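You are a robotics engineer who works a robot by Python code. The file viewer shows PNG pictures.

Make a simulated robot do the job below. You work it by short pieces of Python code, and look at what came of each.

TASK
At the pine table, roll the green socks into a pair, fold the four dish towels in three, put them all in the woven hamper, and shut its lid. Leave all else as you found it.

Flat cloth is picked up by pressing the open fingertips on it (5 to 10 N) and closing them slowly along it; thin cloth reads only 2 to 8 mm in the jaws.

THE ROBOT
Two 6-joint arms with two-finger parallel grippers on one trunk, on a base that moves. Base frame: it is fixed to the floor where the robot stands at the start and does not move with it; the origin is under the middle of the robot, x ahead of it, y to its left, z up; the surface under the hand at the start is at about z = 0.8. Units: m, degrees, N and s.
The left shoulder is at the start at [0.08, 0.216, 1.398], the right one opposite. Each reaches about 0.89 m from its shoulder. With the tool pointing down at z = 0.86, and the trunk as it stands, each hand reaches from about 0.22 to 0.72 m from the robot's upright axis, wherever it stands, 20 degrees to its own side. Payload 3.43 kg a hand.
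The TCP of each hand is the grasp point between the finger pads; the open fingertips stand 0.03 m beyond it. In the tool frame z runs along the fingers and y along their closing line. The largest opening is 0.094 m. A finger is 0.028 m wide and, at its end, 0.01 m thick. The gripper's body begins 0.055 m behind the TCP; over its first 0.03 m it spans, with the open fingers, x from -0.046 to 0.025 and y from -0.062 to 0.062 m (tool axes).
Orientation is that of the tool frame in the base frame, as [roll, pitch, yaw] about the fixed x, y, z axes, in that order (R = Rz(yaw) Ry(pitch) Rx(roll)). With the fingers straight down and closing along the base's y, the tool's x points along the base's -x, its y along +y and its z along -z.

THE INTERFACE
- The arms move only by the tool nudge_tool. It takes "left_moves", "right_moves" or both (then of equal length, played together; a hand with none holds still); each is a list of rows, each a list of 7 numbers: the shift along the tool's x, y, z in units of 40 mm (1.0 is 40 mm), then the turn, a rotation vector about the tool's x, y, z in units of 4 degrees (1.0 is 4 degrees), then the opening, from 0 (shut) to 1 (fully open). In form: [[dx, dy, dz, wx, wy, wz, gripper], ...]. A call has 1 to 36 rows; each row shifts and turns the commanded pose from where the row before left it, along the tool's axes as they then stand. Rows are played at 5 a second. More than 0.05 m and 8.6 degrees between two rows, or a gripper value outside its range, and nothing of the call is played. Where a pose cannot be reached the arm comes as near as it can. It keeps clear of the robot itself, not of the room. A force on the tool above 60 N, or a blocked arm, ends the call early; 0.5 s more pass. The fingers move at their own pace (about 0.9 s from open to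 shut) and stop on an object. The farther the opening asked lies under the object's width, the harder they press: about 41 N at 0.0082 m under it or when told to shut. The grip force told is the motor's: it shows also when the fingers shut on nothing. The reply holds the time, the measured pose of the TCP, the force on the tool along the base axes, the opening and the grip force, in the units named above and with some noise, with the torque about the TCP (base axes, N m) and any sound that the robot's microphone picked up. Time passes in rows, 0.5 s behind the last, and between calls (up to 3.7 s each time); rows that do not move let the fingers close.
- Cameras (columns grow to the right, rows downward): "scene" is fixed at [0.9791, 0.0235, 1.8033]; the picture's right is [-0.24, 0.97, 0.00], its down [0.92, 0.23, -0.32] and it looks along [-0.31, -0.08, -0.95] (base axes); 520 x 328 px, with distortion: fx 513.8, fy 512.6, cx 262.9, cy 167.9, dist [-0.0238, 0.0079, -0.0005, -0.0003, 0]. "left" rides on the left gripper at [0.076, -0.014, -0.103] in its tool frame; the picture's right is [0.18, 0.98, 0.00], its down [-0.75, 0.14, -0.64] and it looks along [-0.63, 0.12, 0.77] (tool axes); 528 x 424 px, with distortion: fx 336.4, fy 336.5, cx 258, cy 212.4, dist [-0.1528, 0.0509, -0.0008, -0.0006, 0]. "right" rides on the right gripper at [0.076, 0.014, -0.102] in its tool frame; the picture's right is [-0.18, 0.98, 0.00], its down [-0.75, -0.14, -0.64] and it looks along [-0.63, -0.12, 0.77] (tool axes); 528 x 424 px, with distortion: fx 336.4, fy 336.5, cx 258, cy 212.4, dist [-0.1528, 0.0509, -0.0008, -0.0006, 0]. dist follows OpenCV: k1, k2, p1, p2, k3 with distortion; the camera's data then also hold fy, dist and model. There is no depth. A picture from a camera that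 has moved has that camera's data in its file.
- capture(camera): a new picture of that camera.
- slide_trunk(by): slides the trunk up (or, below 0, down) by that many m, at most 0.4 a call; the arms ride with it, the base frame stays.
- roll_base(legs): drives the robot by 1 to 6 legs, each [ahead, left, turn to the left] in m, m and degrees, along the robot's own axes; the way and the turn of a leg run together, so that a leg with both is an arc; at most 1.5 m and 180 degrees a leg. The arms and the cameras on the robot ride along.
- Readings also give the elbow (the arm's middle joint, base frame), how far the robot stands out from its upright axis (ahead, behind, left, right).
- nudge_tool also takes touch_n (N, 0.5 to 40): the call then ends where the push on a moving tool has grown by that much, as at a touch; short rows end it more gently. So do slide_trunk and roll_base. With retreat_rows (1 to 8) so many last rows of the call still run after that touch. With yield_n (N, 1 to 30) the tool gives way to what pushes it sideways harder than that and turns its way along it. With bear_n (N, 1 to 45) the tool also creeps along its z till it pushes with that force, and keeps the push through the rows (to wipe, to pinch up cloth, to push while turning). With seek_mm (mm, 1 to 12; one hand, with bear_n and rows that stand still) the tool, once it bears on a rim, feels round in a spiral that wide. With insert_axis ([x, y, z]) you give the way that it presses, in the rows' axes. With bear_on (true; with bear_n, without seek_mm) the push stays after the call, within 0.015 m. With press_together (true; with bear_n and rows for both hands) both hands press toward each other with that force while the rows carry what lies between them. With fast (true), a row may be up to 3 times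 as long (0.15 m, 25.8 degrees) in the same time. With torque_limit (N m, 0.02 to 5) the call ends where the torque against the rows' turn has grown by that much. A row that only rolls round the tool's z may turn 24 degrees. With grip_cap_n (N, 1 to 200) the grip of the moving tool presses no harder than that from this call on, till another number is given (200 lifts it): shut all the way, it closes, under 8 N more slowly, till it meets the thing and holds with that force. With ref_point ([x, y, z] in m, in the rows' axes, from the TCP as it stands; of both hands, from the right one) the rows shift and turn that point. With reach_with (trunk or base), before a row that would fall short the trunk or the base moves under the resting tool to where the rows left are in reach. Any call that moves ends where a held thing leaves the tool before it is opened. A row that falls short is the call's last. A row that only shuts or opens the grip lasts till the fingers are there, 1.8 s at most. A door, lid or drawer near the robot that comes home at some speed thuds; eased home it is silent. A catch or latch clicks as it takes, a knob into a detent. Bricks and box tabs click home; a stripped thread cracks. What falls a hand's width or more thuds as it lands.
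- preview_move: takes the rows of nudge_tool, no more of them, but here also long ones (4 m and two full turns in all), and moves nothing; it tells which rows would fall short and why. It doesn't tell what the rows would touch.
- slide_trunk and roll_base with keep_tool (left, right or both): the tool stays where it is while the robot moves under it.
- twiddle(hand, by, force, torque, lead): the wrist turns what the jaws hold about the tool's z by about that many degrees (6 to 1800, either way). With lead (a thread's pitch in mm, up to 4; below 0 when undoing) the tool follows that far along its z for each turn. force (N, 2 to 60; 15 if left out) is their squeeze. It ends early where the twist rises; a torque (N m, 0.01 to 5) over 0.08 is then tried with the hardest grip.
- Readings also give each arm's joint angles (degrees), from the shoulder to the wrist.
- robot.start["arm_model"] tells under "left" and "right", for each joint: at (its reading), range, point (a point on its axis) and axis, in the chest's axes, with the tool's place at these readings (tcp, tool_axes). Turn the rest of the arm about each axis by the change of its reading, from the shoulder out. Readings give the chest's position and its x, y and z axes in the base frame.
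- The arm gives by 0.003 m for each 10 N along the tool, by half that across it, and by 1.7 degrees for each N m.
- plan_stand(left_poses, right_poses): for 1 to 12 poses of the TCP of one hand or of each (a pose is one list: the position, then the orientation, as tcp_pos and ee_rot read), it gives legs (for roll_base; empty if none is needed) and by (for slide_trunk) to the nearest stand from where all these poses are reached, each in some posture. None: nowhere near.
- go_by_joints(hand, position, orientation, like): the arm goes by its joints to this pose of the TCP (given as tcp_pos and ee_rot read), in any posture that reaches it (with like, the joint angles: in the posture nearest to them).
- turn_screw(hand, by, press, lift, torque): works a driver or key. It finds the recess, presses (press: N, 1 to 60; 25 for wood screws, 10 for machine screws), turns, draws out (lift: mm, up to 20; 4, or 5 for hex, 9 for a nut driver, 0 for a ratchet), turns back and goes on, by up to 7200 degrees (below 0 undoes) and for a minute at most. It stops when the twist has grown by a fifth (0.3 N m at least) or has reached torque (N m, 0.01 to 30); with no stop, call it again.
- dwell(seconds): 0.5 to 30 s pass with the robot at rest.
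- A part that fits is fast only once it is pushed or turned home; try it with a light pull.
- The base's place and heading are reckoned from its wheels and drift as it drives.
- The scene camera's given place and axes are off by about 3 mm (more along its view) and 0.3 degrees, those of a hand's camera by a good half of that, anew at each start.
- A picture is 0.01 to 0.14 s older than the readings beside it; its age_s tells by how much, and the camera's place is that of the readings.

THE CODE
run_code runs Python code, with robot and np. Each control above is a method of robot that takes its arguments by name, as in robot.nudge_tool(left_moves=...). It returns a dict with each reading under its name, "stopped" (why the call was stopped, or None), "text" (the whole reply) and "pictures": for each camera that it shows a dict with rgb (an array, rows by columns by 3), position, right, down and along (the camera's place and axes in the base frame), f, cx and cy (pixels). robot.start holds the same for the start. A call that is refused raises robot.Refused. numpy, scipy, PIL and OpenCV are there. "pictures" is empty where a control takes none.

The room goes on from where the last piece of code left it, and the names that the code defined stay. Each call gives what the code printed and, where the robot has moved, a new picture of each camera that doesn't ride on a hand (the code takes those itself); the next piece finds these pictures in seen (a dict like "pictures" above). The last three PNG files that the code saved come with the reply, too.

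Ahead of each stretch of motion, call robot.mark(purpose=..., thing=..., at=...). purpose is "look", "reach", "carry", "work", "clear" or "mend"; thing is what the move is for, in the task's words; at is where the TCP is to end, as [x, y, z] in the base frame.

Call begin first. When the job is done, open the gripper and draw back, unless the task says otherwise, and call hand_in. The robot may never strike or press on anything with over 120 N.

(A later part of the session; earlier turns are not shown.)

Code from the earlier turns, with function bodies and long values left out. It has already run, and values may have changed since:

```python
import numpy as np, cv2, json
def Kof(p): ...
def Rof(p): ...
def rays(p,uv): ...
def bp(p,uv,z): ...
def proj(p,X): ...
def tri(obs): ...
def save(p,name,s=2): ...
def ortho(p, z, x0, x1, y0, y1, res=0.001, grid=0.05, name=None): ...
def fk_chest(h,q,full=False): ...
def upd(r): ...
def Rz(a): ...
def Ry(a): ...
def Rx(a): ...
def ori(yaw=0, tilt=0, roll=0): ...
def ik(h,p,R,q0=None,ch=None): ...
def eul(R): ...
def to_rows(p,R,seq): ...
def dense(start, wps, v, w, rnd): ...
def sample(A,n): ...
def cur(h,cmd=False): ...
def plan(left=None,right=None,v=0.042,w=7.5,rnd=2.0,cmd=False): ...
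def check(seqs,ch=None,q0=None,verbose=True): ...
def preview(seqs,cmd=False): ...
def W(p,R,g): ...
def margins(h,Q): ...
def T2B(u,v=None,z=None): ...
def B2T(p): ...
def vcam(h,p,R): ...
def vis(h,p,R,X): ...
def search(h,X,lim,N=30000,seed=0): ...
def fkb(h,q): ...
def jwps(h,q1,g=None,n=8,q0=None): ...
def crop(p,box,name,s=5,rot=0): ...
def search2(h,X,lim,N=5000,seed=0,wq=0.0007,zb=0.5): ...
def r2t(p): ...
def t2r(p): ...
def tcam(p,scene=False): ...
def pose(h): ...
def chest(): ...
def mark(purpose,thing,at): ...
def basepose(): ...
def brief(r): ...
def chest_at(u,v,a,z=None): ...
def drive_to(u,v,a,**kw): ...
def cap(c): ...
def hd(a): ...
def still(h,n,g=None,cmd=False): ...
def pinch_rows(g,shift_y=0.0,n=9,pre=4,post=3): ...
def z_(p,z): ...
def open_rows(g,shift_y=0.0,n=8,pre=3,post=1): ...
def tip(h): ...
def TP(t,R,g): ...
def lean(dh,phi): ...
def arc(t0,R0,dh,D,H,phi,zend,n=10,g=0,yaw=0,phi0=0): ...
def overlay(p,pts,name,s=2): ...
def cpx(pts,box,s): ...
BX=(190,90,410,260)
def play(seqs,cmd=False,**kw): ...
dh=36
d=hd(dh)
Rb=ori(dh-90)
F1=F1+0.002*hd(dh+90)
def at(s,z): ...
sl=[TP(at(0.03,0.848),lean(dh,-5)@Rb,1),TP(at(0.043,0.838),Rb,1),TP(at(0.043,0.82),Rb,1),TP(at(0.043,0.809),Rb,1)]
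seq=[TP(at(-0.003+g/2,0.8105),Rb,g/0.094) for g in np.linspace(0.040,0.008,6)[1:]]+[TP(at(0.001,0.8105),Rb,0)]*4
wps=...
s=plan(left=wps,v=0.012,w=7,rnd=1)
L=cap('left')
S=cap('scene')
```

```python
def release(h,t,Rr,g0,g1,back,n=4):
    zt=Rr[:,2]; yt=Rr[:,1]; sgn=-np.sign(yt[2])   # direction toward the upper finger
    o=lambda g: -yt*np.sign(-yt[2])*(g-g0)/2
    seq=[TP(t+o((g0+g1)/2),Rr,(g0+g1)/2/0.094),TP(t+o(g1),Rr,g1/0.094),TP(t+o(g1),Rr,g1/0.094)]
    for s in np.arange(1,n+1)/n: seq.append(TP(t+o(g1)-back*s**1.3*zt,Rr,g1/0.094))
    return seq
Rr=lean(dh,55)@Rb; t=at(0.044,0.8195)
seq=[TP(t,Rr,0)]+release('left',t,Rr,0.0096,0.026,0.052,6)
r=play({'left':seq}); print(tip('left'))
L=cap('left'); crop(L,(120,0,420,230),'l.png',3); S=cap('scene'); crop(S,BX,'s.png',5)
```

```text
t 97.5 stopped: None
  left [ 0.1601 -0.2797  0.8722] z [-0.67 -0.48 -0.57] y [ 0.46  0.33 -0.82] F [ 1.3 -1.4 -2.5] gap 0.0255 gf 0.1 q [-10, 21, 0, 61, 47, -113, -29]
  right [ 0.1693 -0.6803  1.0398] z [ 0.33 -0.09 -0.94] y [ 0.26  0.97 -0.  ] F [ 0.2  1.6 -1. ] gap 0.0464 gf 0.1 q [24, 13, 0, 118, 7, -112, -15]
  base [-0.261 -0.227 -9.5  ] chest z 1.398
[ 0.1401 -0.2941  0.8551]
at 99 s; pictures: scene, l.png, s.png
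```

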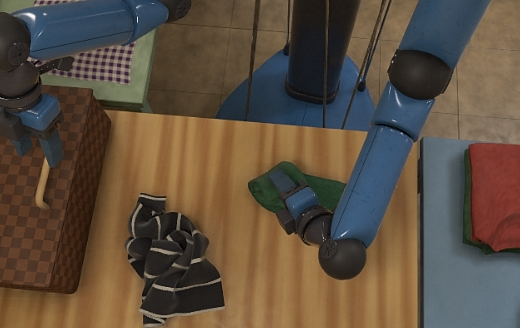

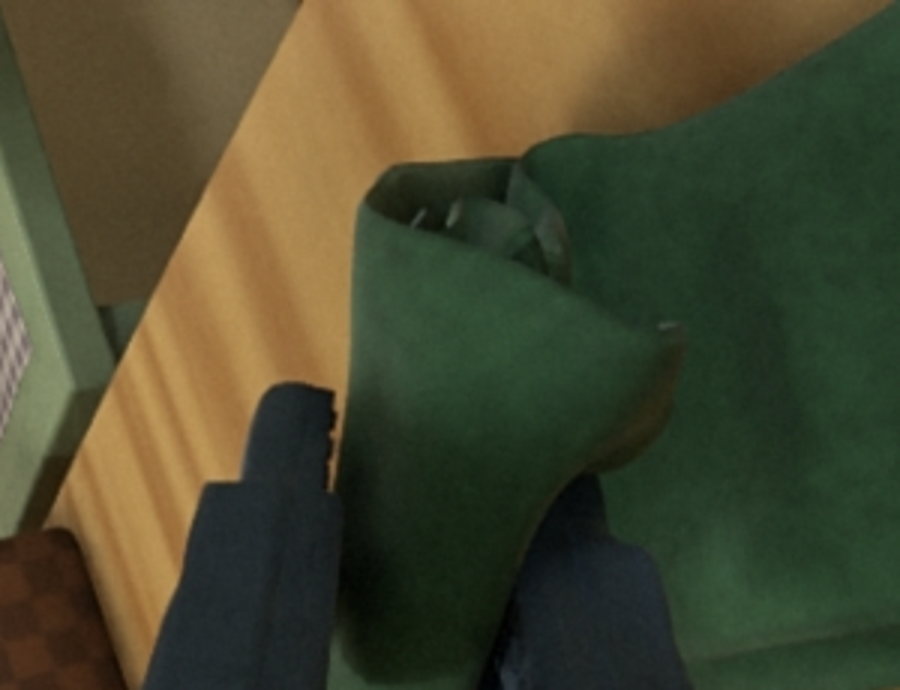

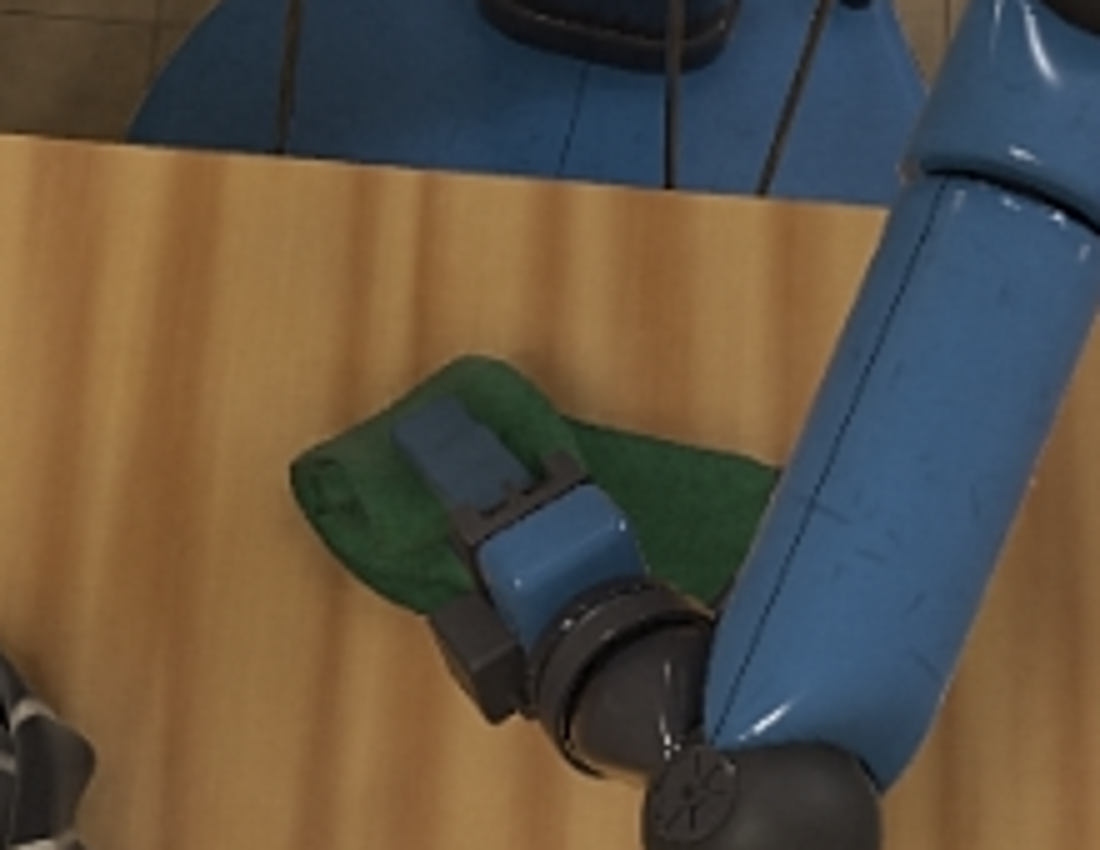

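```python
def low(s,z,phi,g):   # pose from the inner tip corner of the front (lower) finger
    R=lean(dh,phi)@ori(dh-90); return TP(at(s,z)-R[:,1]*g/2,R,g/0.094)
wps=[low(0.086,0.830,56,0.042),low(0.083,0.8175,56,0.05),low(0.10,0.817,54,0.05),low(0.125,0.818,50,0.05)]
s=plan(left=wps,v=0.01,rnd=1)
r=play(s); print(tip('left'))
L=cap('left'); crop(L,(120,0,420,230),'l.png',3); S=cap('scene'); crop(S,BX,'s.png',5)
```

```text
t 102.7 stopped: None
  left [ 0.1809 -0.2647  0.8572] z [-0.62 -0.45 -0.64] y [ 0.52  0.38 -0.77] F [ 0.4 -0.4 -2.2] gap 0.0493 gf 0.1 q [-8, 22, 0, 58, 41, -110, -32]
  right [ 0.1693 -0.6804  1.0398] z [ 0.33 -0.09 -0.94] y [ 0.26  0.97 -0.  ] F [ 0.3  1.6 -1. ] gap 0.0464 gf 0.0 q [24, 13, 0, 118, 7, -112, -15]
  base [-0.261 -0.227 -9.5  ] chest z 1.398
[ 0.1623 -0.2782  0.838 ]
at 103 s; pictures: scene, l.png, s.png
```

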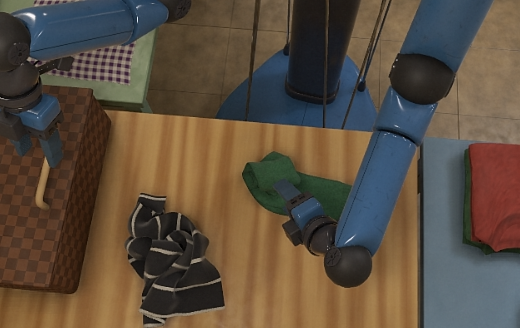

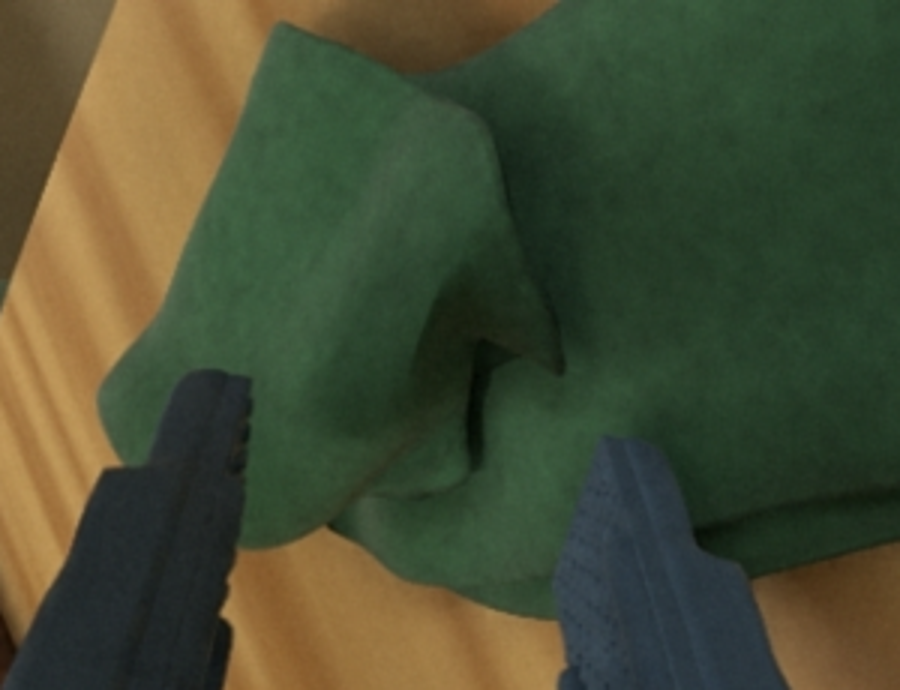

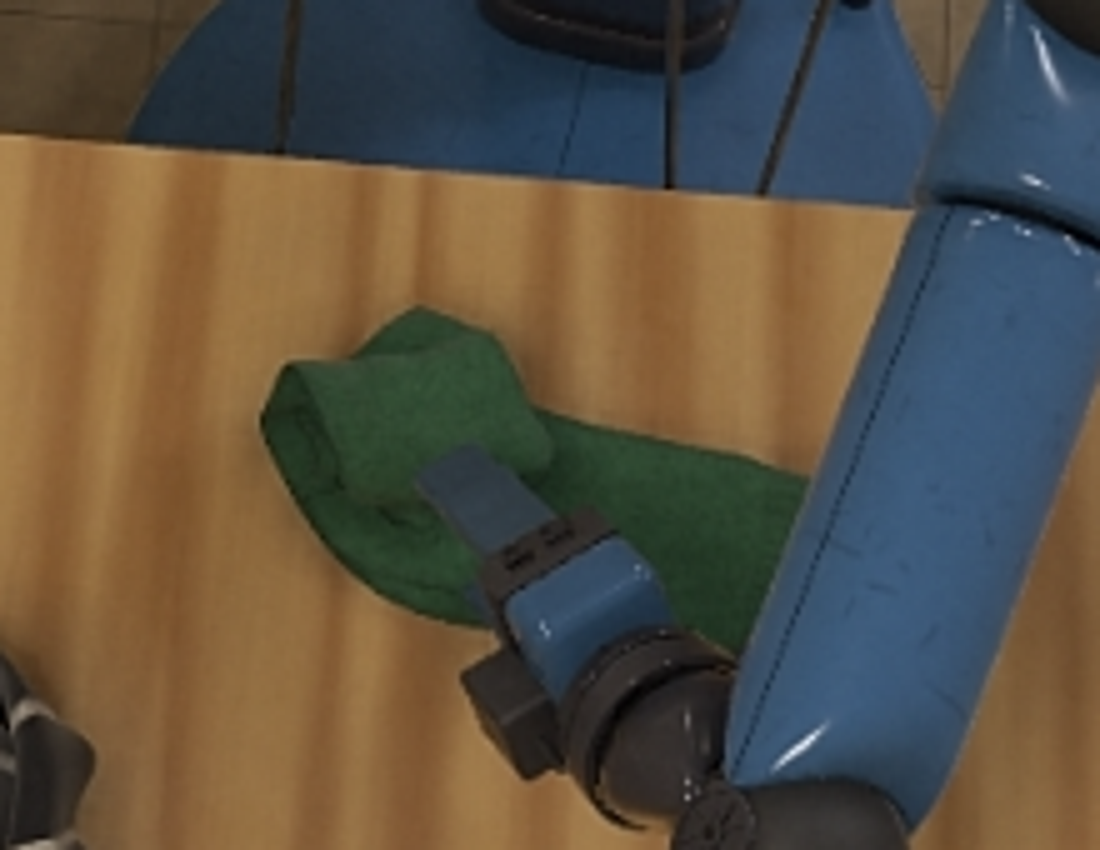

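```python
t=tip('left'); dh2=42
sl=[TP(t+[0,0,0.035]-0.01*d,lean(dh,30)@Rb,0.53),TP(at(0.05,0.885),lean(dh2,0)@ori(dh2-90),0.6),TP(at(0.03,0.88),lean(dh2,-5)@ori(dh2-90),0.6)]
mark('reach','the rolled end of the green socks',sl[-1][0])
r=play(plan(left=sl,v=0.03,rnd=1.5))
L7=L; L=cap('left'); crop(L,(140,0,420,220),'l.png',4); S=cap('scene'); crop(S,(220,120,340,220),'s.png',9)
ortho(L,0.815,0.02,0.27,-0.42,-0.17,res=0.0004,grid=0.025,name='o1.png')
```

```text
t 105.2 stopped: None
  left [ 0.0951 -0.3273  0.909 ] z [ 0.07  0.06 -1.  ] y [0.74 0.67 0.09] F [2.  0.1 0.3] gap 0.0574 gf 0.1 q [-44, 6, 0, 103, -6, -110, 4]
  right [ 0.1694 -0.6802  1.0398] z [ 0.33 -0.09 -0.94] y [ 0.26  0.97 -0.  ] F [ 0.2  1.6 -0.9] gap 0.0464 gf 0.0 q [24, 13, 0, 118, 7, -112, -15]
  base [-0.261 -0.227 -9.4  ] chest z 1.398
at 105 s; pictures: scene, l.png, s.png, o1.png
```

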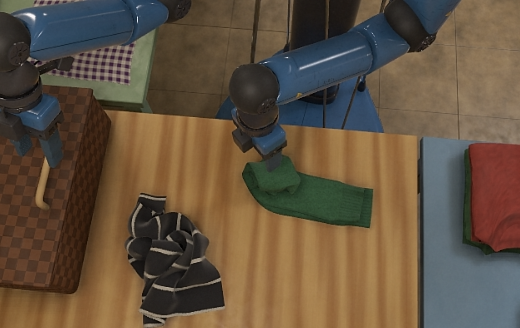

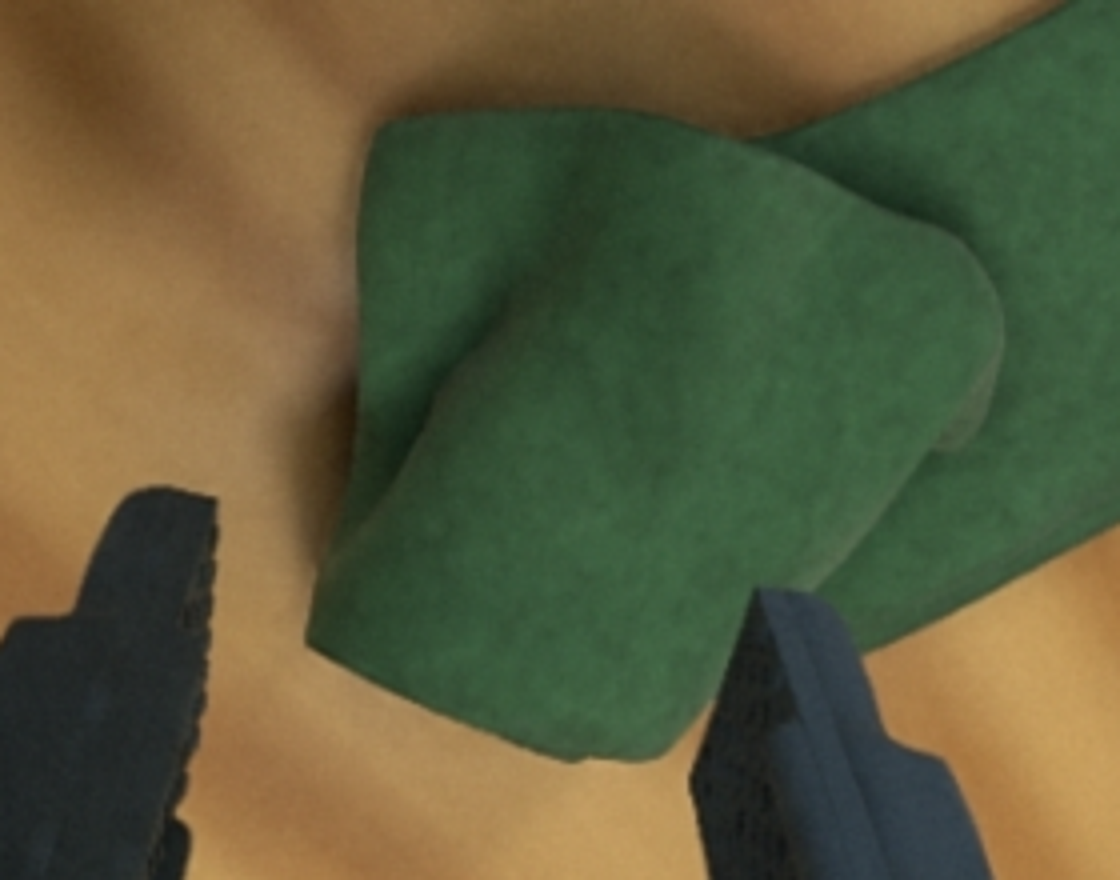

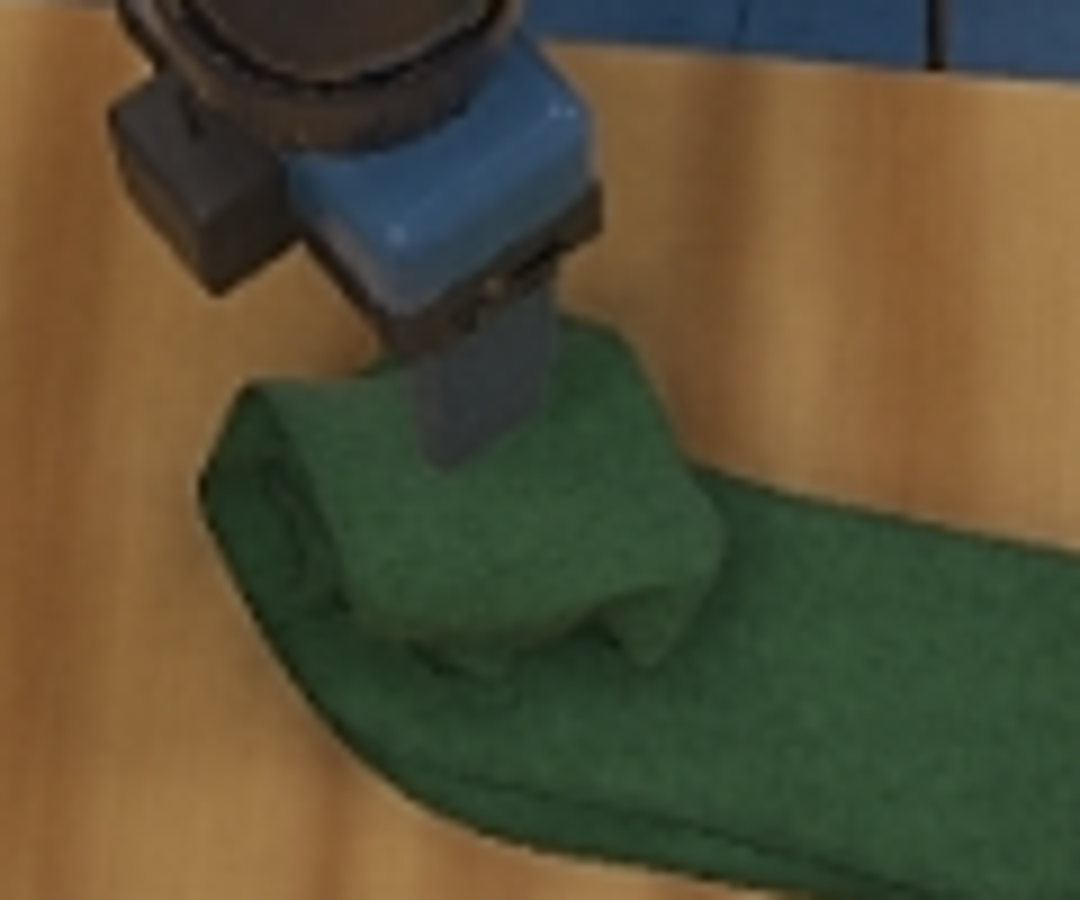

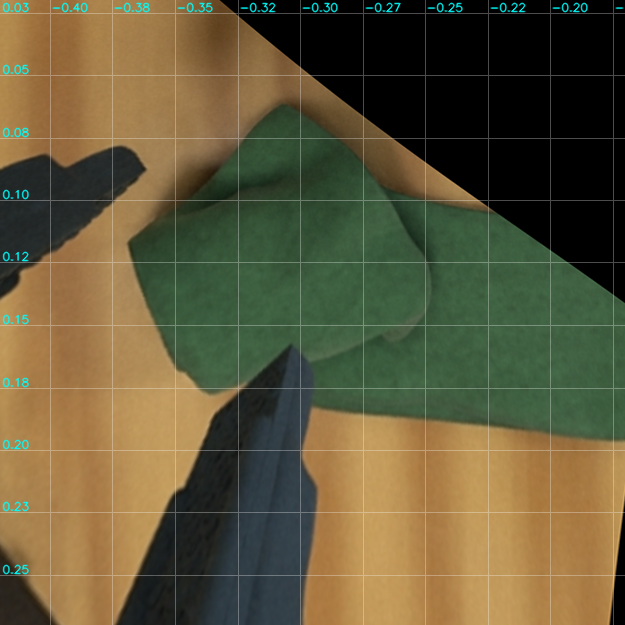

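```python
BL=(140,0,420,220); BS=(220,120,340,220)
for a,b in [((307,643),(248,385)),((650,760),(385,635)),((995,300),(725,545)),((960,450),(650,665)),((378,128),(490,300)),((600,110),(620,335))]:
    print(tri([(L,cpx(a,BL,4)),(S,cpx(b,BS,9))]))
def capavg(c,n=6):
    ps=[cap(c) for _ in range(n)]; p=dict(ps[0]); p['rgb']=np.mean([q['rgb'] for q in ps],0).round().astype(np.uint8); return p
def gam(p,g=0.65):
    q=dict(p); q['rgb']=(255*(p['rgb']/255.)**g).astype(np.uint8); return q
S=capavg('scene'); crop(gam(S),(230,140,320,215),'s.png',12)
ortho(gam(S),0.805,0.0,0.3,-0.45,-0.05,res=0.0004,grid=0.025,name='o1.png')
```

```text
(array([ 0.1041, -0.3564,  0.8427]), [0.0004884701317819735, 0.0004884701317819664])
(array([ 0.1572, -0.3257,  0.8414]), [0.00491380206490087, 0.004913802064900961])
(array([ 0.1284, -0.2498,  0.8305]), [0.0014332043303699046, 0.001433204330369938])
(array([ 0.1539, -0.2634,  0.8195]), [0.0007758024821109789, 0.0007758024821108628])
(array([ 0.0642, -0.3068,  0.8018]), [0.0018603025960054133, 0.0018603025960053767])
(array([ 0.077 , -0.2785,  0.8196]), [0.0036783510909839732, 0.003678351090984177])
at 105 s; pictures: s.png, o1.png
```

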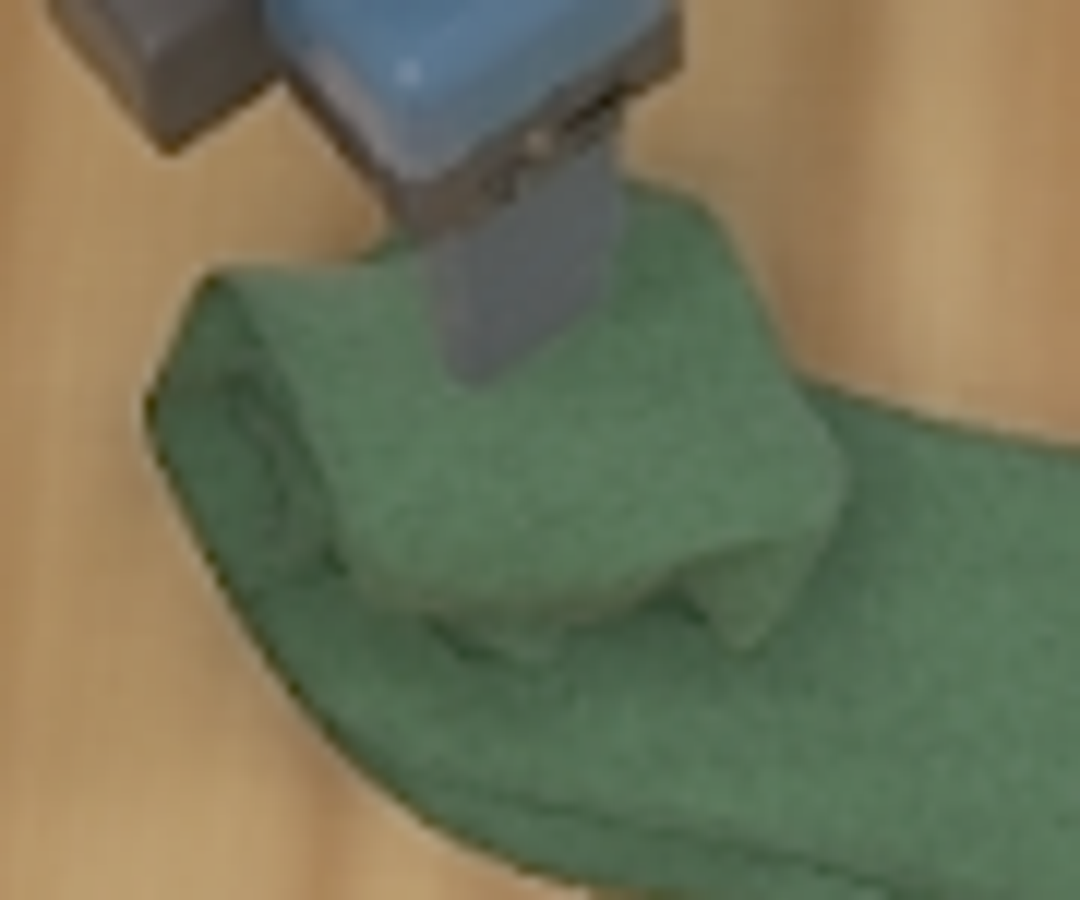

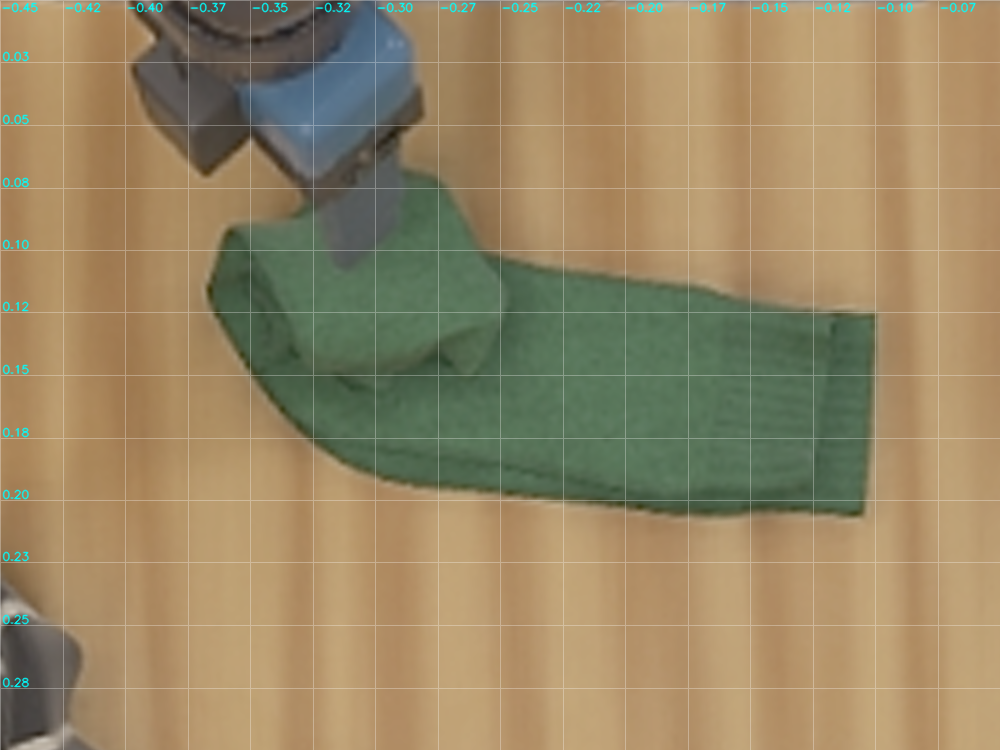

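```python
dp=24; dd=hd(dp); Rp=lean(dp,8)@ori(dp-90)
C0=np.array([0.143,-0.289,0])
tg=z_(C0-0.006*dd,0.821); gb=0.044
sl=[TP(z_(tg,0.862),Rp,gb/0.094),TP(z_(tg,0.845),Rp,gb/0.094),TP(tg,Rp,gb/0.094)]
mark('mend','the loose loop of the green socks',sl[-1][0])
r=play(plan(left=sl,v=0.015,rnd=1))
L=cap('left'); crop(L,(120,0,420,230),'l0.png',3)
seq=[TP(tg-0.002*dd*(1-g/gb),Rp,g/0.094) for g in np.linspace(gb,0.006,7)[1:]]+[TP(tg-0.002*dd,Rp,0)]*4
r=play({'left':seq},cmd=True); print(tip('left'))
L=cap('left'); crop(L,(120,0,420,230),'l.png',3); S=cap('scene'); crop(gam(S),BS,'s.png',8)
```

```text
t 107.4 stopped: None
  left [ 0.1416 -0.2895  0.8508] z [-0.13 -0.05 -0.99] y [ 0.9   0.41 -0.14] F [ 0.7 -1.2  1.7] gap 0.0435 gf 0.1 q [-29, 8, 0, 91, 7, -102, -26]
  right [ 0.1692 -0.6803  1.0399] z [ 0.33 -0.09 -0.94] y [ 0.26  0.97 -0.  ] F [ 0.1  1.6 -0.9] gap 0.0464 gf 0.2 q [24, 13, 0, 118, 7, -112, -15]
  base [-0.261 -0.227 -9.5  ] chest z 1.398
t 120.4 stopped: None
  left [ 0.1402 -0.2902  0.8513] z [-0.13 -0.05 -0.99] y [ 0.9   0.41 -0.14] F [ 1.9 -0.8  1.2] gap 0.0067 gf 4.9 q [-29, 8, 0, 91, 7, -102, -26]
  right [ 0.1692 -0.6803  1.0399] z [ 0.33 -0.09 -0.94] y [ 0.26  0.97 -0.  ] F [ 0.3  1.6 -0.8] gap 0.0464 gf 0.1 q [24, 13, 0, 118, 7, -112, -15]
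  base [-0.261 -0.227 -9.5  ] chest z 1.398
[ 0.1363 -0.2918  0.8216]
at 120 s; pictures: scene, l0.png, l.png, s.png
```

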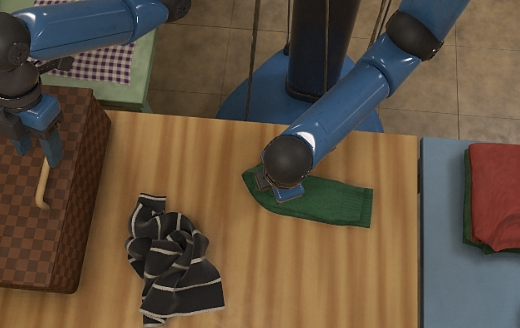

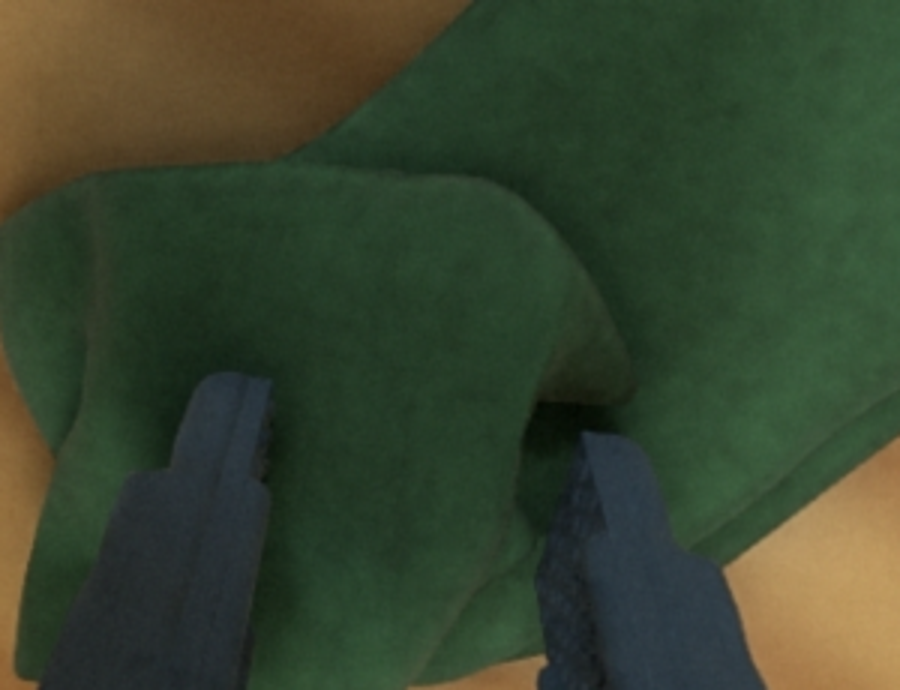

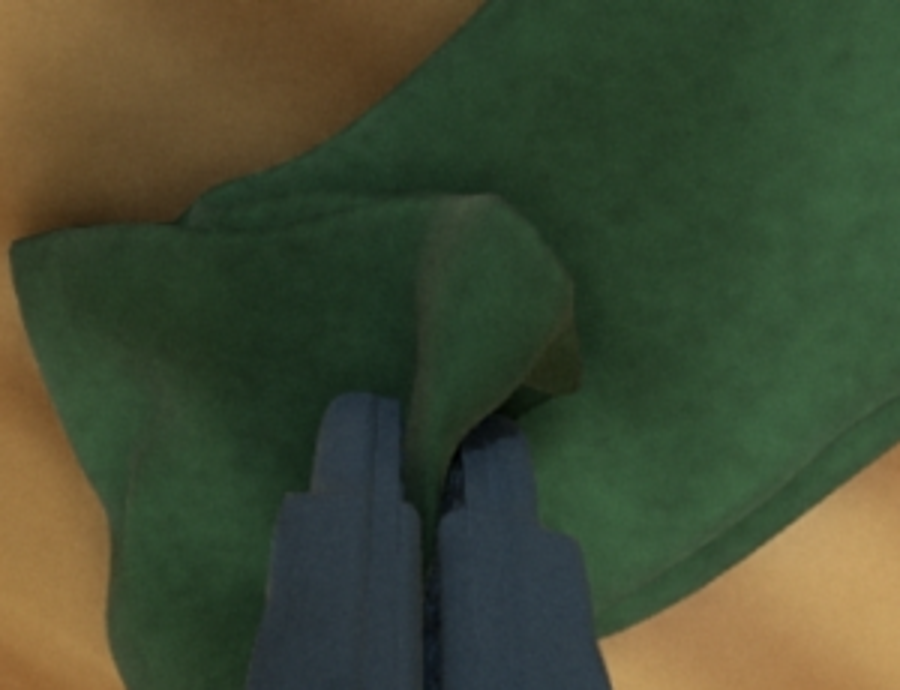

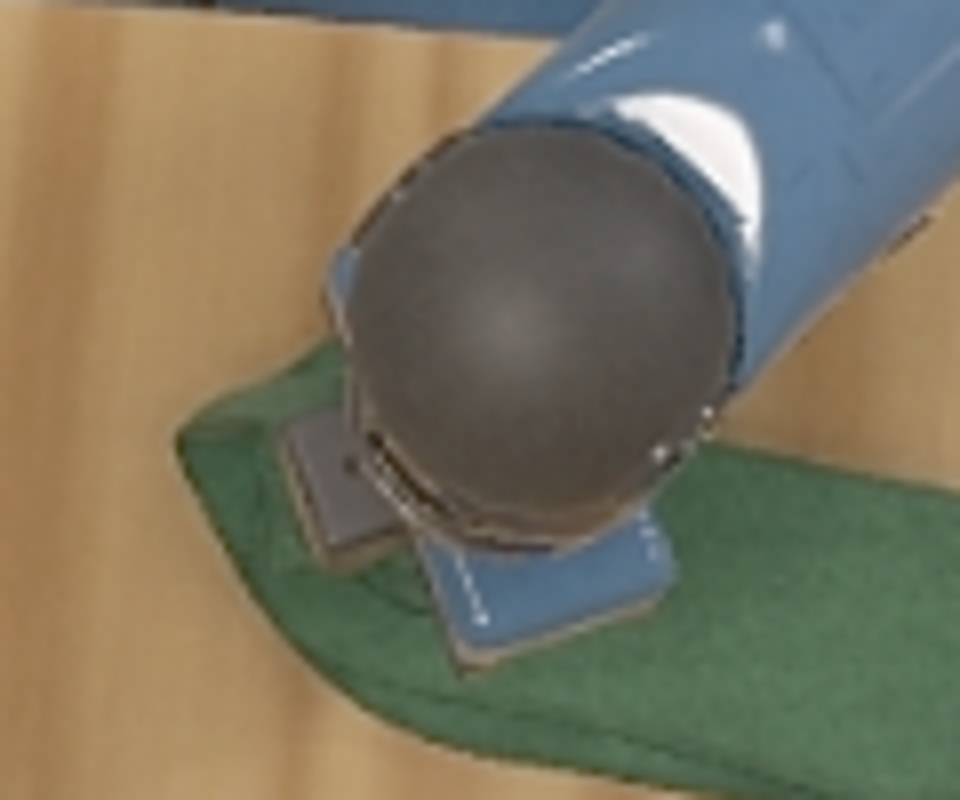

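```python
t=tip('left'); dh=38; d=hd(dh); Rb=ori(dh-90)
sl=[TP(t+[-0.004,-0.003,0.02],Rp,0),TP((0.112,-0.312,0.875),lean(32,10)@ori(32-90),0),TP((0.088,-0.335,0.888),lean(dh,10)@Rb,0)]
s=plan(left=sl,v=0.014,rnd=1); s['left']=still('left',2,0)+s['left']
r=play(s); print(tip('left'))
L=cap('left'); crop(L,(120,0,420,230),'l.png',3); S=capavg('scene',3); crop(gam(S),BS,'s.png',8)
```

```text
t 122.8 stopped: None
  left [ 0.0915 -0.3321  0.9176] z [-0.14 -0.11 -0.98] y [ 0.78  0.6  -0.18] F [ 1.2 -0.1 -0.7] gap 0.0067 gf 4.5 q [-37, 7, 0, 104, 11, -111, -2]
  right [ 0.1693 -0.6804  1.0399] z [ 0.33 -0.09 -0.94] y [ 0.26  0.97 -0.  ] F [ 0.2  1.6 -0.8] gap 0.0464 gf 0.0 q [24, 13, 0, 118, 7, -112, -15]
  base [-0.261 -0.227 -9.5  ] chest z 1.398
[ 0.0873 -0.3353  0.8881]
at 123 s; pictures: scene, l.png, s.png
```

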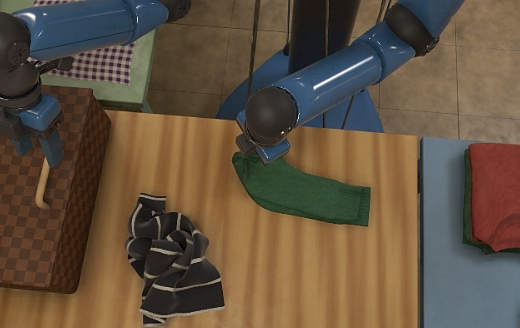

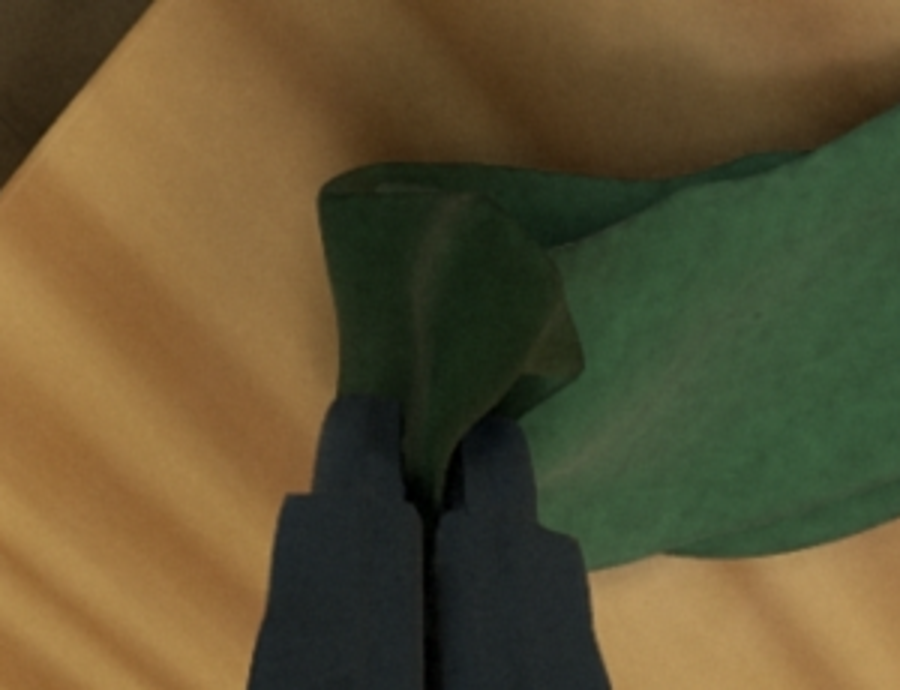

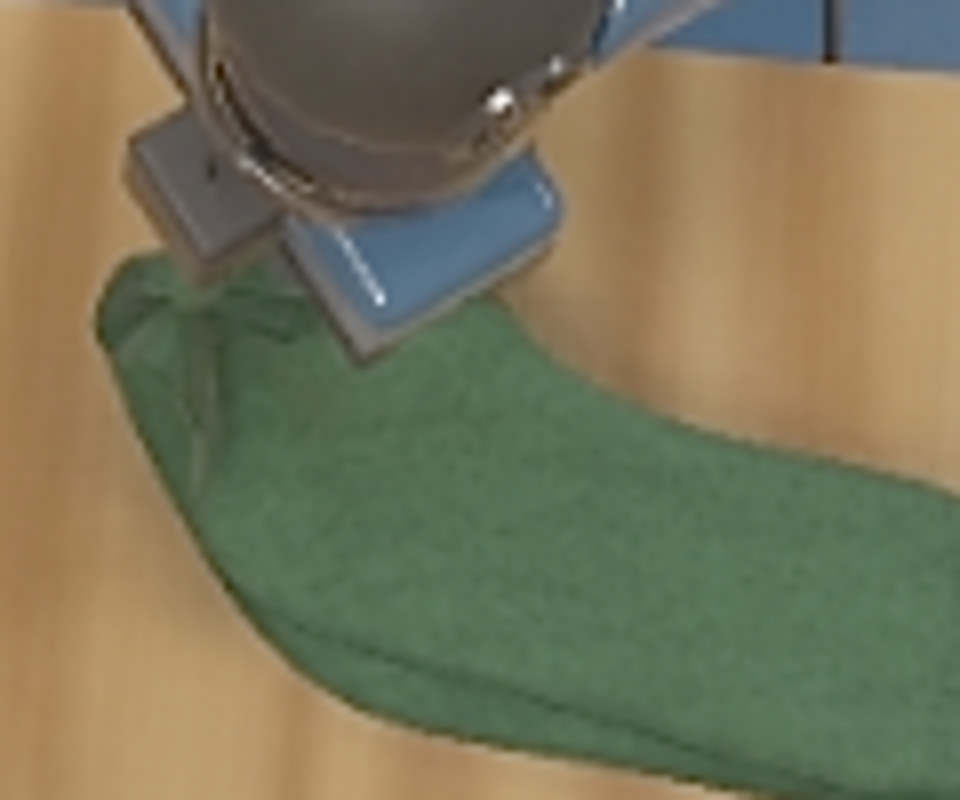

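```python
F1=np.array([0.0873,-0.3353,0])
wps=[TP(at(-0.03,0.866),lean(dh,14)@Rb,0),TP(at(-0.046,0.842),lean(dh,20)@Rb,0),TP(at(-0.04,0.829),lean(dh,34)@Rb,0),TP(at(-0.03,0.823),lean(dh,42)@Rb,0)]
s=plan(left=wps,v=0.012,rnd=1)
r=play(s); print(tip('left'))
L=cap('left'); crop(L,(120,0,420,230),'l.png',3); S=capavg('scene',3); crop(gam(S),(205,110,325,210),'s.png',8)
```

```text
t 125.7 stopped: None
  left [ 0.0793 -0.3415  0.8456] z [-0.52 -0.41 -0.75] y [ 0.59  0.46 -0.67] F [ 1.6 -0.1 -0.4] gap 0.0046 gf 41.0 q [-25, 9, 0, 80, 40, -100, -15]
  right [ 0.1692 -0.6803  1.0398] z [ 0.33 -0.09 -0.94] y [ 0.26  0.97 -0.  ] F [ 0.2  1.6 -0.9] gap 0.0464 gf 0.0 q [24, 13, 0, 118, 7, -112, -15]
  base [-0.261 -0.227 -9.5  ] chest z 1.398
[ 0.0635 -0.3539  0.8232]
at 126 s; pictures: scene, l.png, s.png
```

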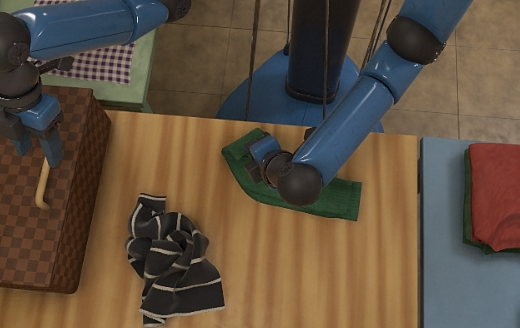

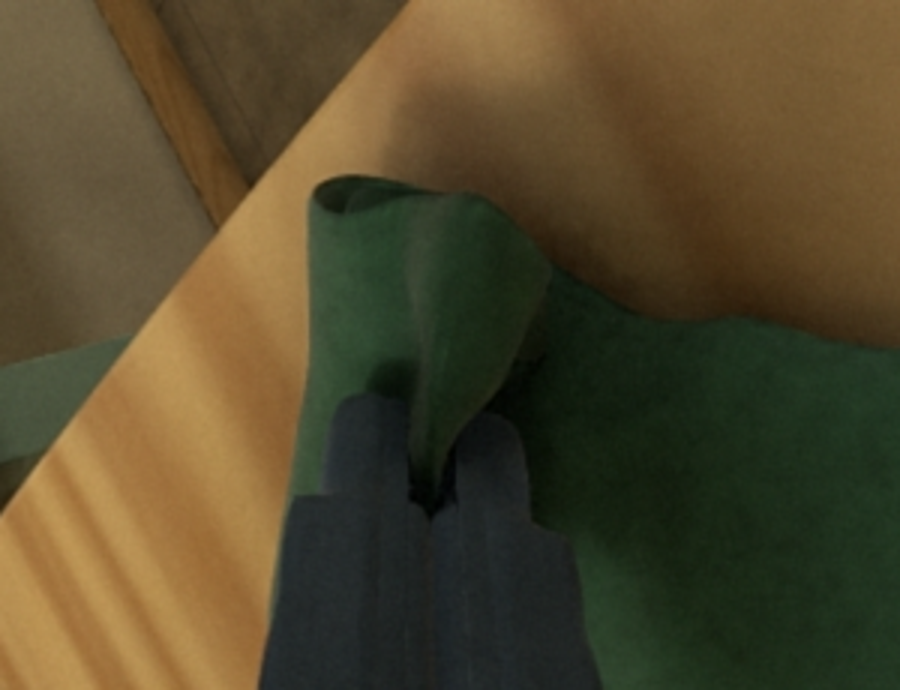

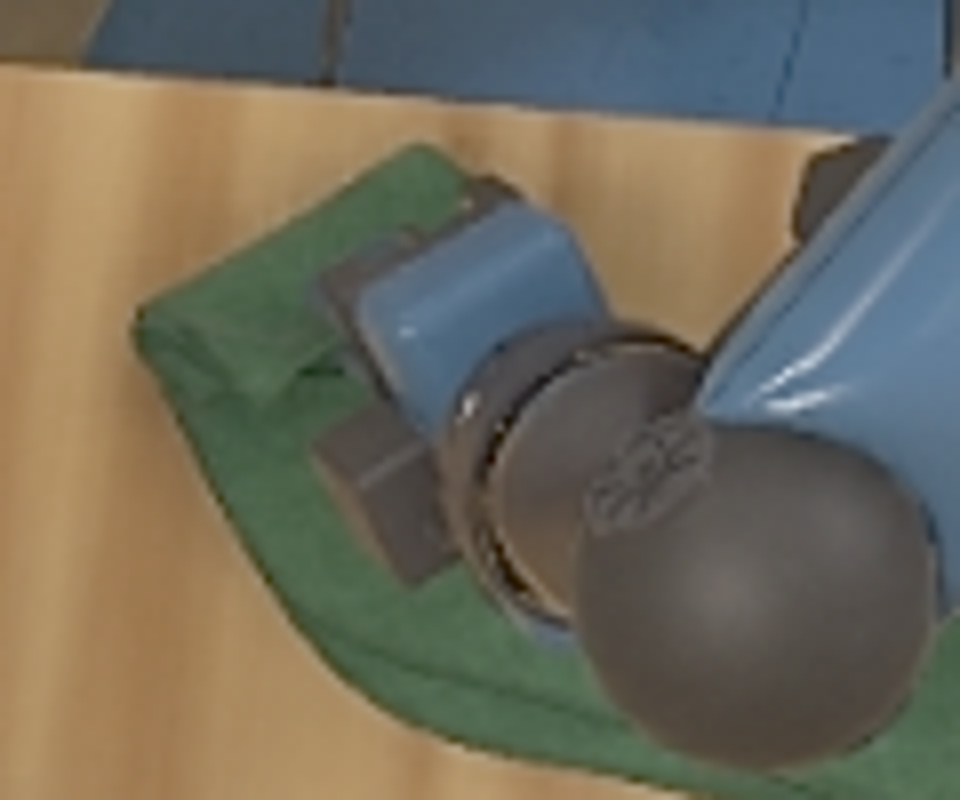

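```python
t=tip('left'); Rr=pose('left')[1]
seq=[TP(t+[0,0,-0.002],Rr,0)]+release('left',t+[0,0,-0.002],Rr,0.0046,0.03,0.024,3)
r=play({'left':seq},quiet=True)
L=cap('left'); crop(L,(120,0,420,230),'l0.png',3)
t=tip('left')
sl=[TP(t+[0,0,0.02],lean(dh,30)@Rb,0.36),TP(at(-0.045,0.868),lean(dh,0)@Rb,0.36)]
mark('reach','the rolled end of the green socks',sl[-1][0])
r=play(plan(left=sl,v=0.03,rnd=1.5))
L=cap('left'); crop(L,(120,0,420,230),'l.png',3); S=capavg('scene',3); crop(gam(S),(205,110,325,210),'s.png',8)
```

```text
t 129.9 stopped: None
  left [ 0.0515 -0.3627  0.8981] z [ 0. -0. -1.] y [0.79 0.62 0.  ] F [ 1.3 -0.4 -0.6] gap 0.0336 gf 0.1 q [-50, 6, 0, 101, 0, -108, 7]
  right [ 0.1694 -0.6804  1.0398] z [ 0.33 -0.09 -0.94] y [ 0.26  0.97 -0.  ] F [ 0.1  1.5 -0.9] gap 0.0464 gf 0.0 q [24, 13, 0, 118, 7, -112, -15]
  base [-0.261 -0.227 -9.5  ] chest z 1.398
at 130 s; pictures: scene, l0.png, l.png, s.png
```

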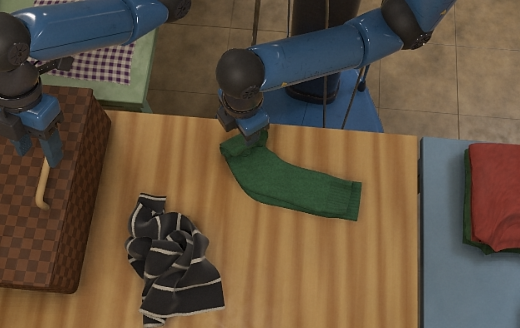

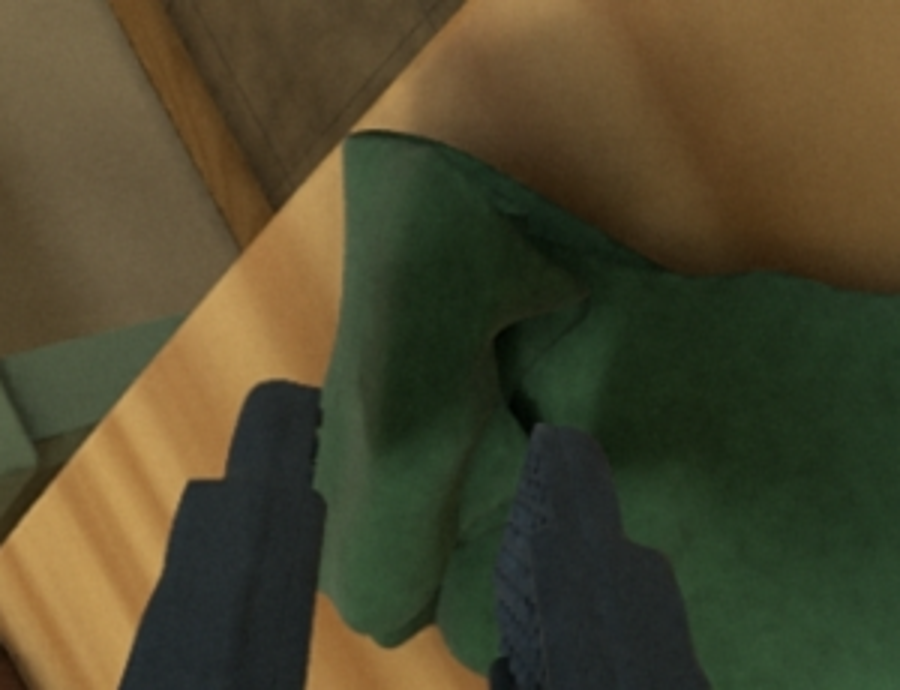

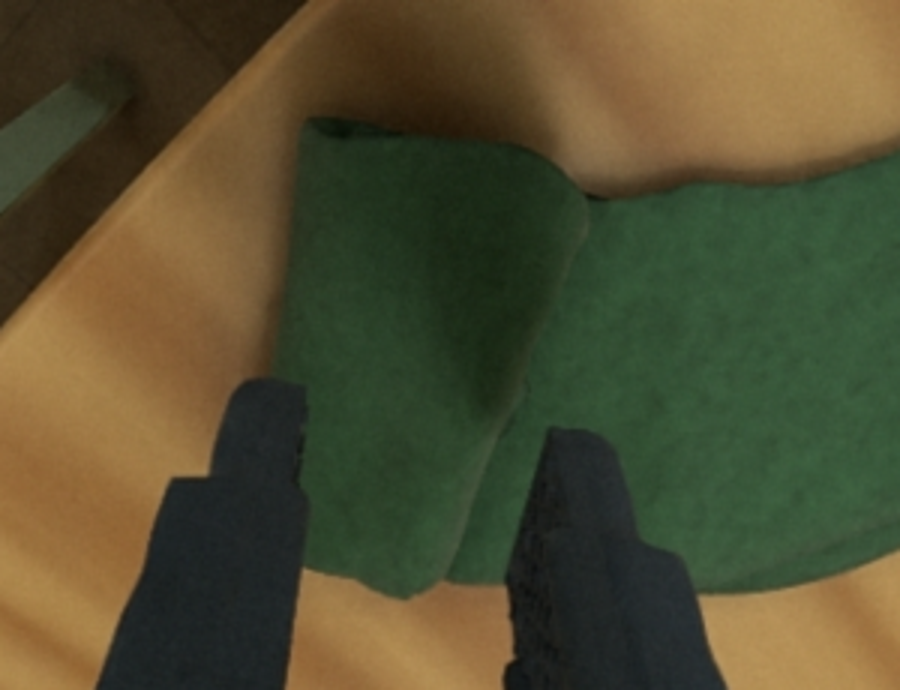

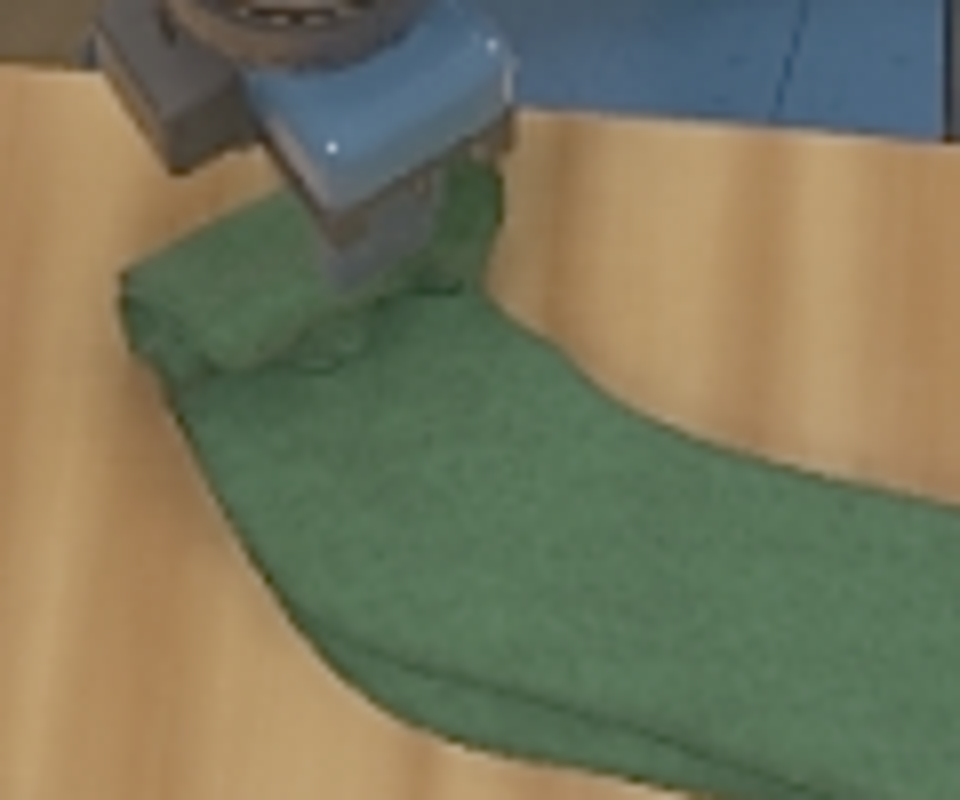

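```python
BL=(120,0,420,230); BS=(205,110,325,210)
print(tri([(L,cpx((410,598),BL,3)),(S,cpx((235,372),BS,8))]))
print(tri([(L,cpx((580,200),BL,3)),(S,cpx((500,200),BS,8))]))
print(bp(S,cpx([(122,278)],BS,8),0.82),bp(L,cpx([(305,122),(278,370),(585,200),(445,575)],BL,3),0.82))
ortho(L,0.82,-0.02,0.23,-0.45,-0.2,res=0.0004,grid=0.025,name='o1.png')
ortho(gam(S),0.805,-0.02,0.3,-0.45,-0.05,res=0.0004,grid=0.025,name='o2.png')
```

```text
(array([ 0.0889, -0.3892,  0.8381]), [0.0059493136602357215, 0.005949313660235854])
(array([ 0.0427, -0.3216,  0.8454]), [4.368142883949613e-05, 4.368142883945029e-05])
[[ 0.0623 -0.417   0.82  ]] [[ 0.0098 -0.3506  0.82  ]
 [ 0.039  -0.3868  0.82  ]
 [ 0.0514 -0.3227  0.82  ]
 [ 0.0981 -0.3943  0.82  ]]
at 130 s; pictures: o1.png, o2.png
```

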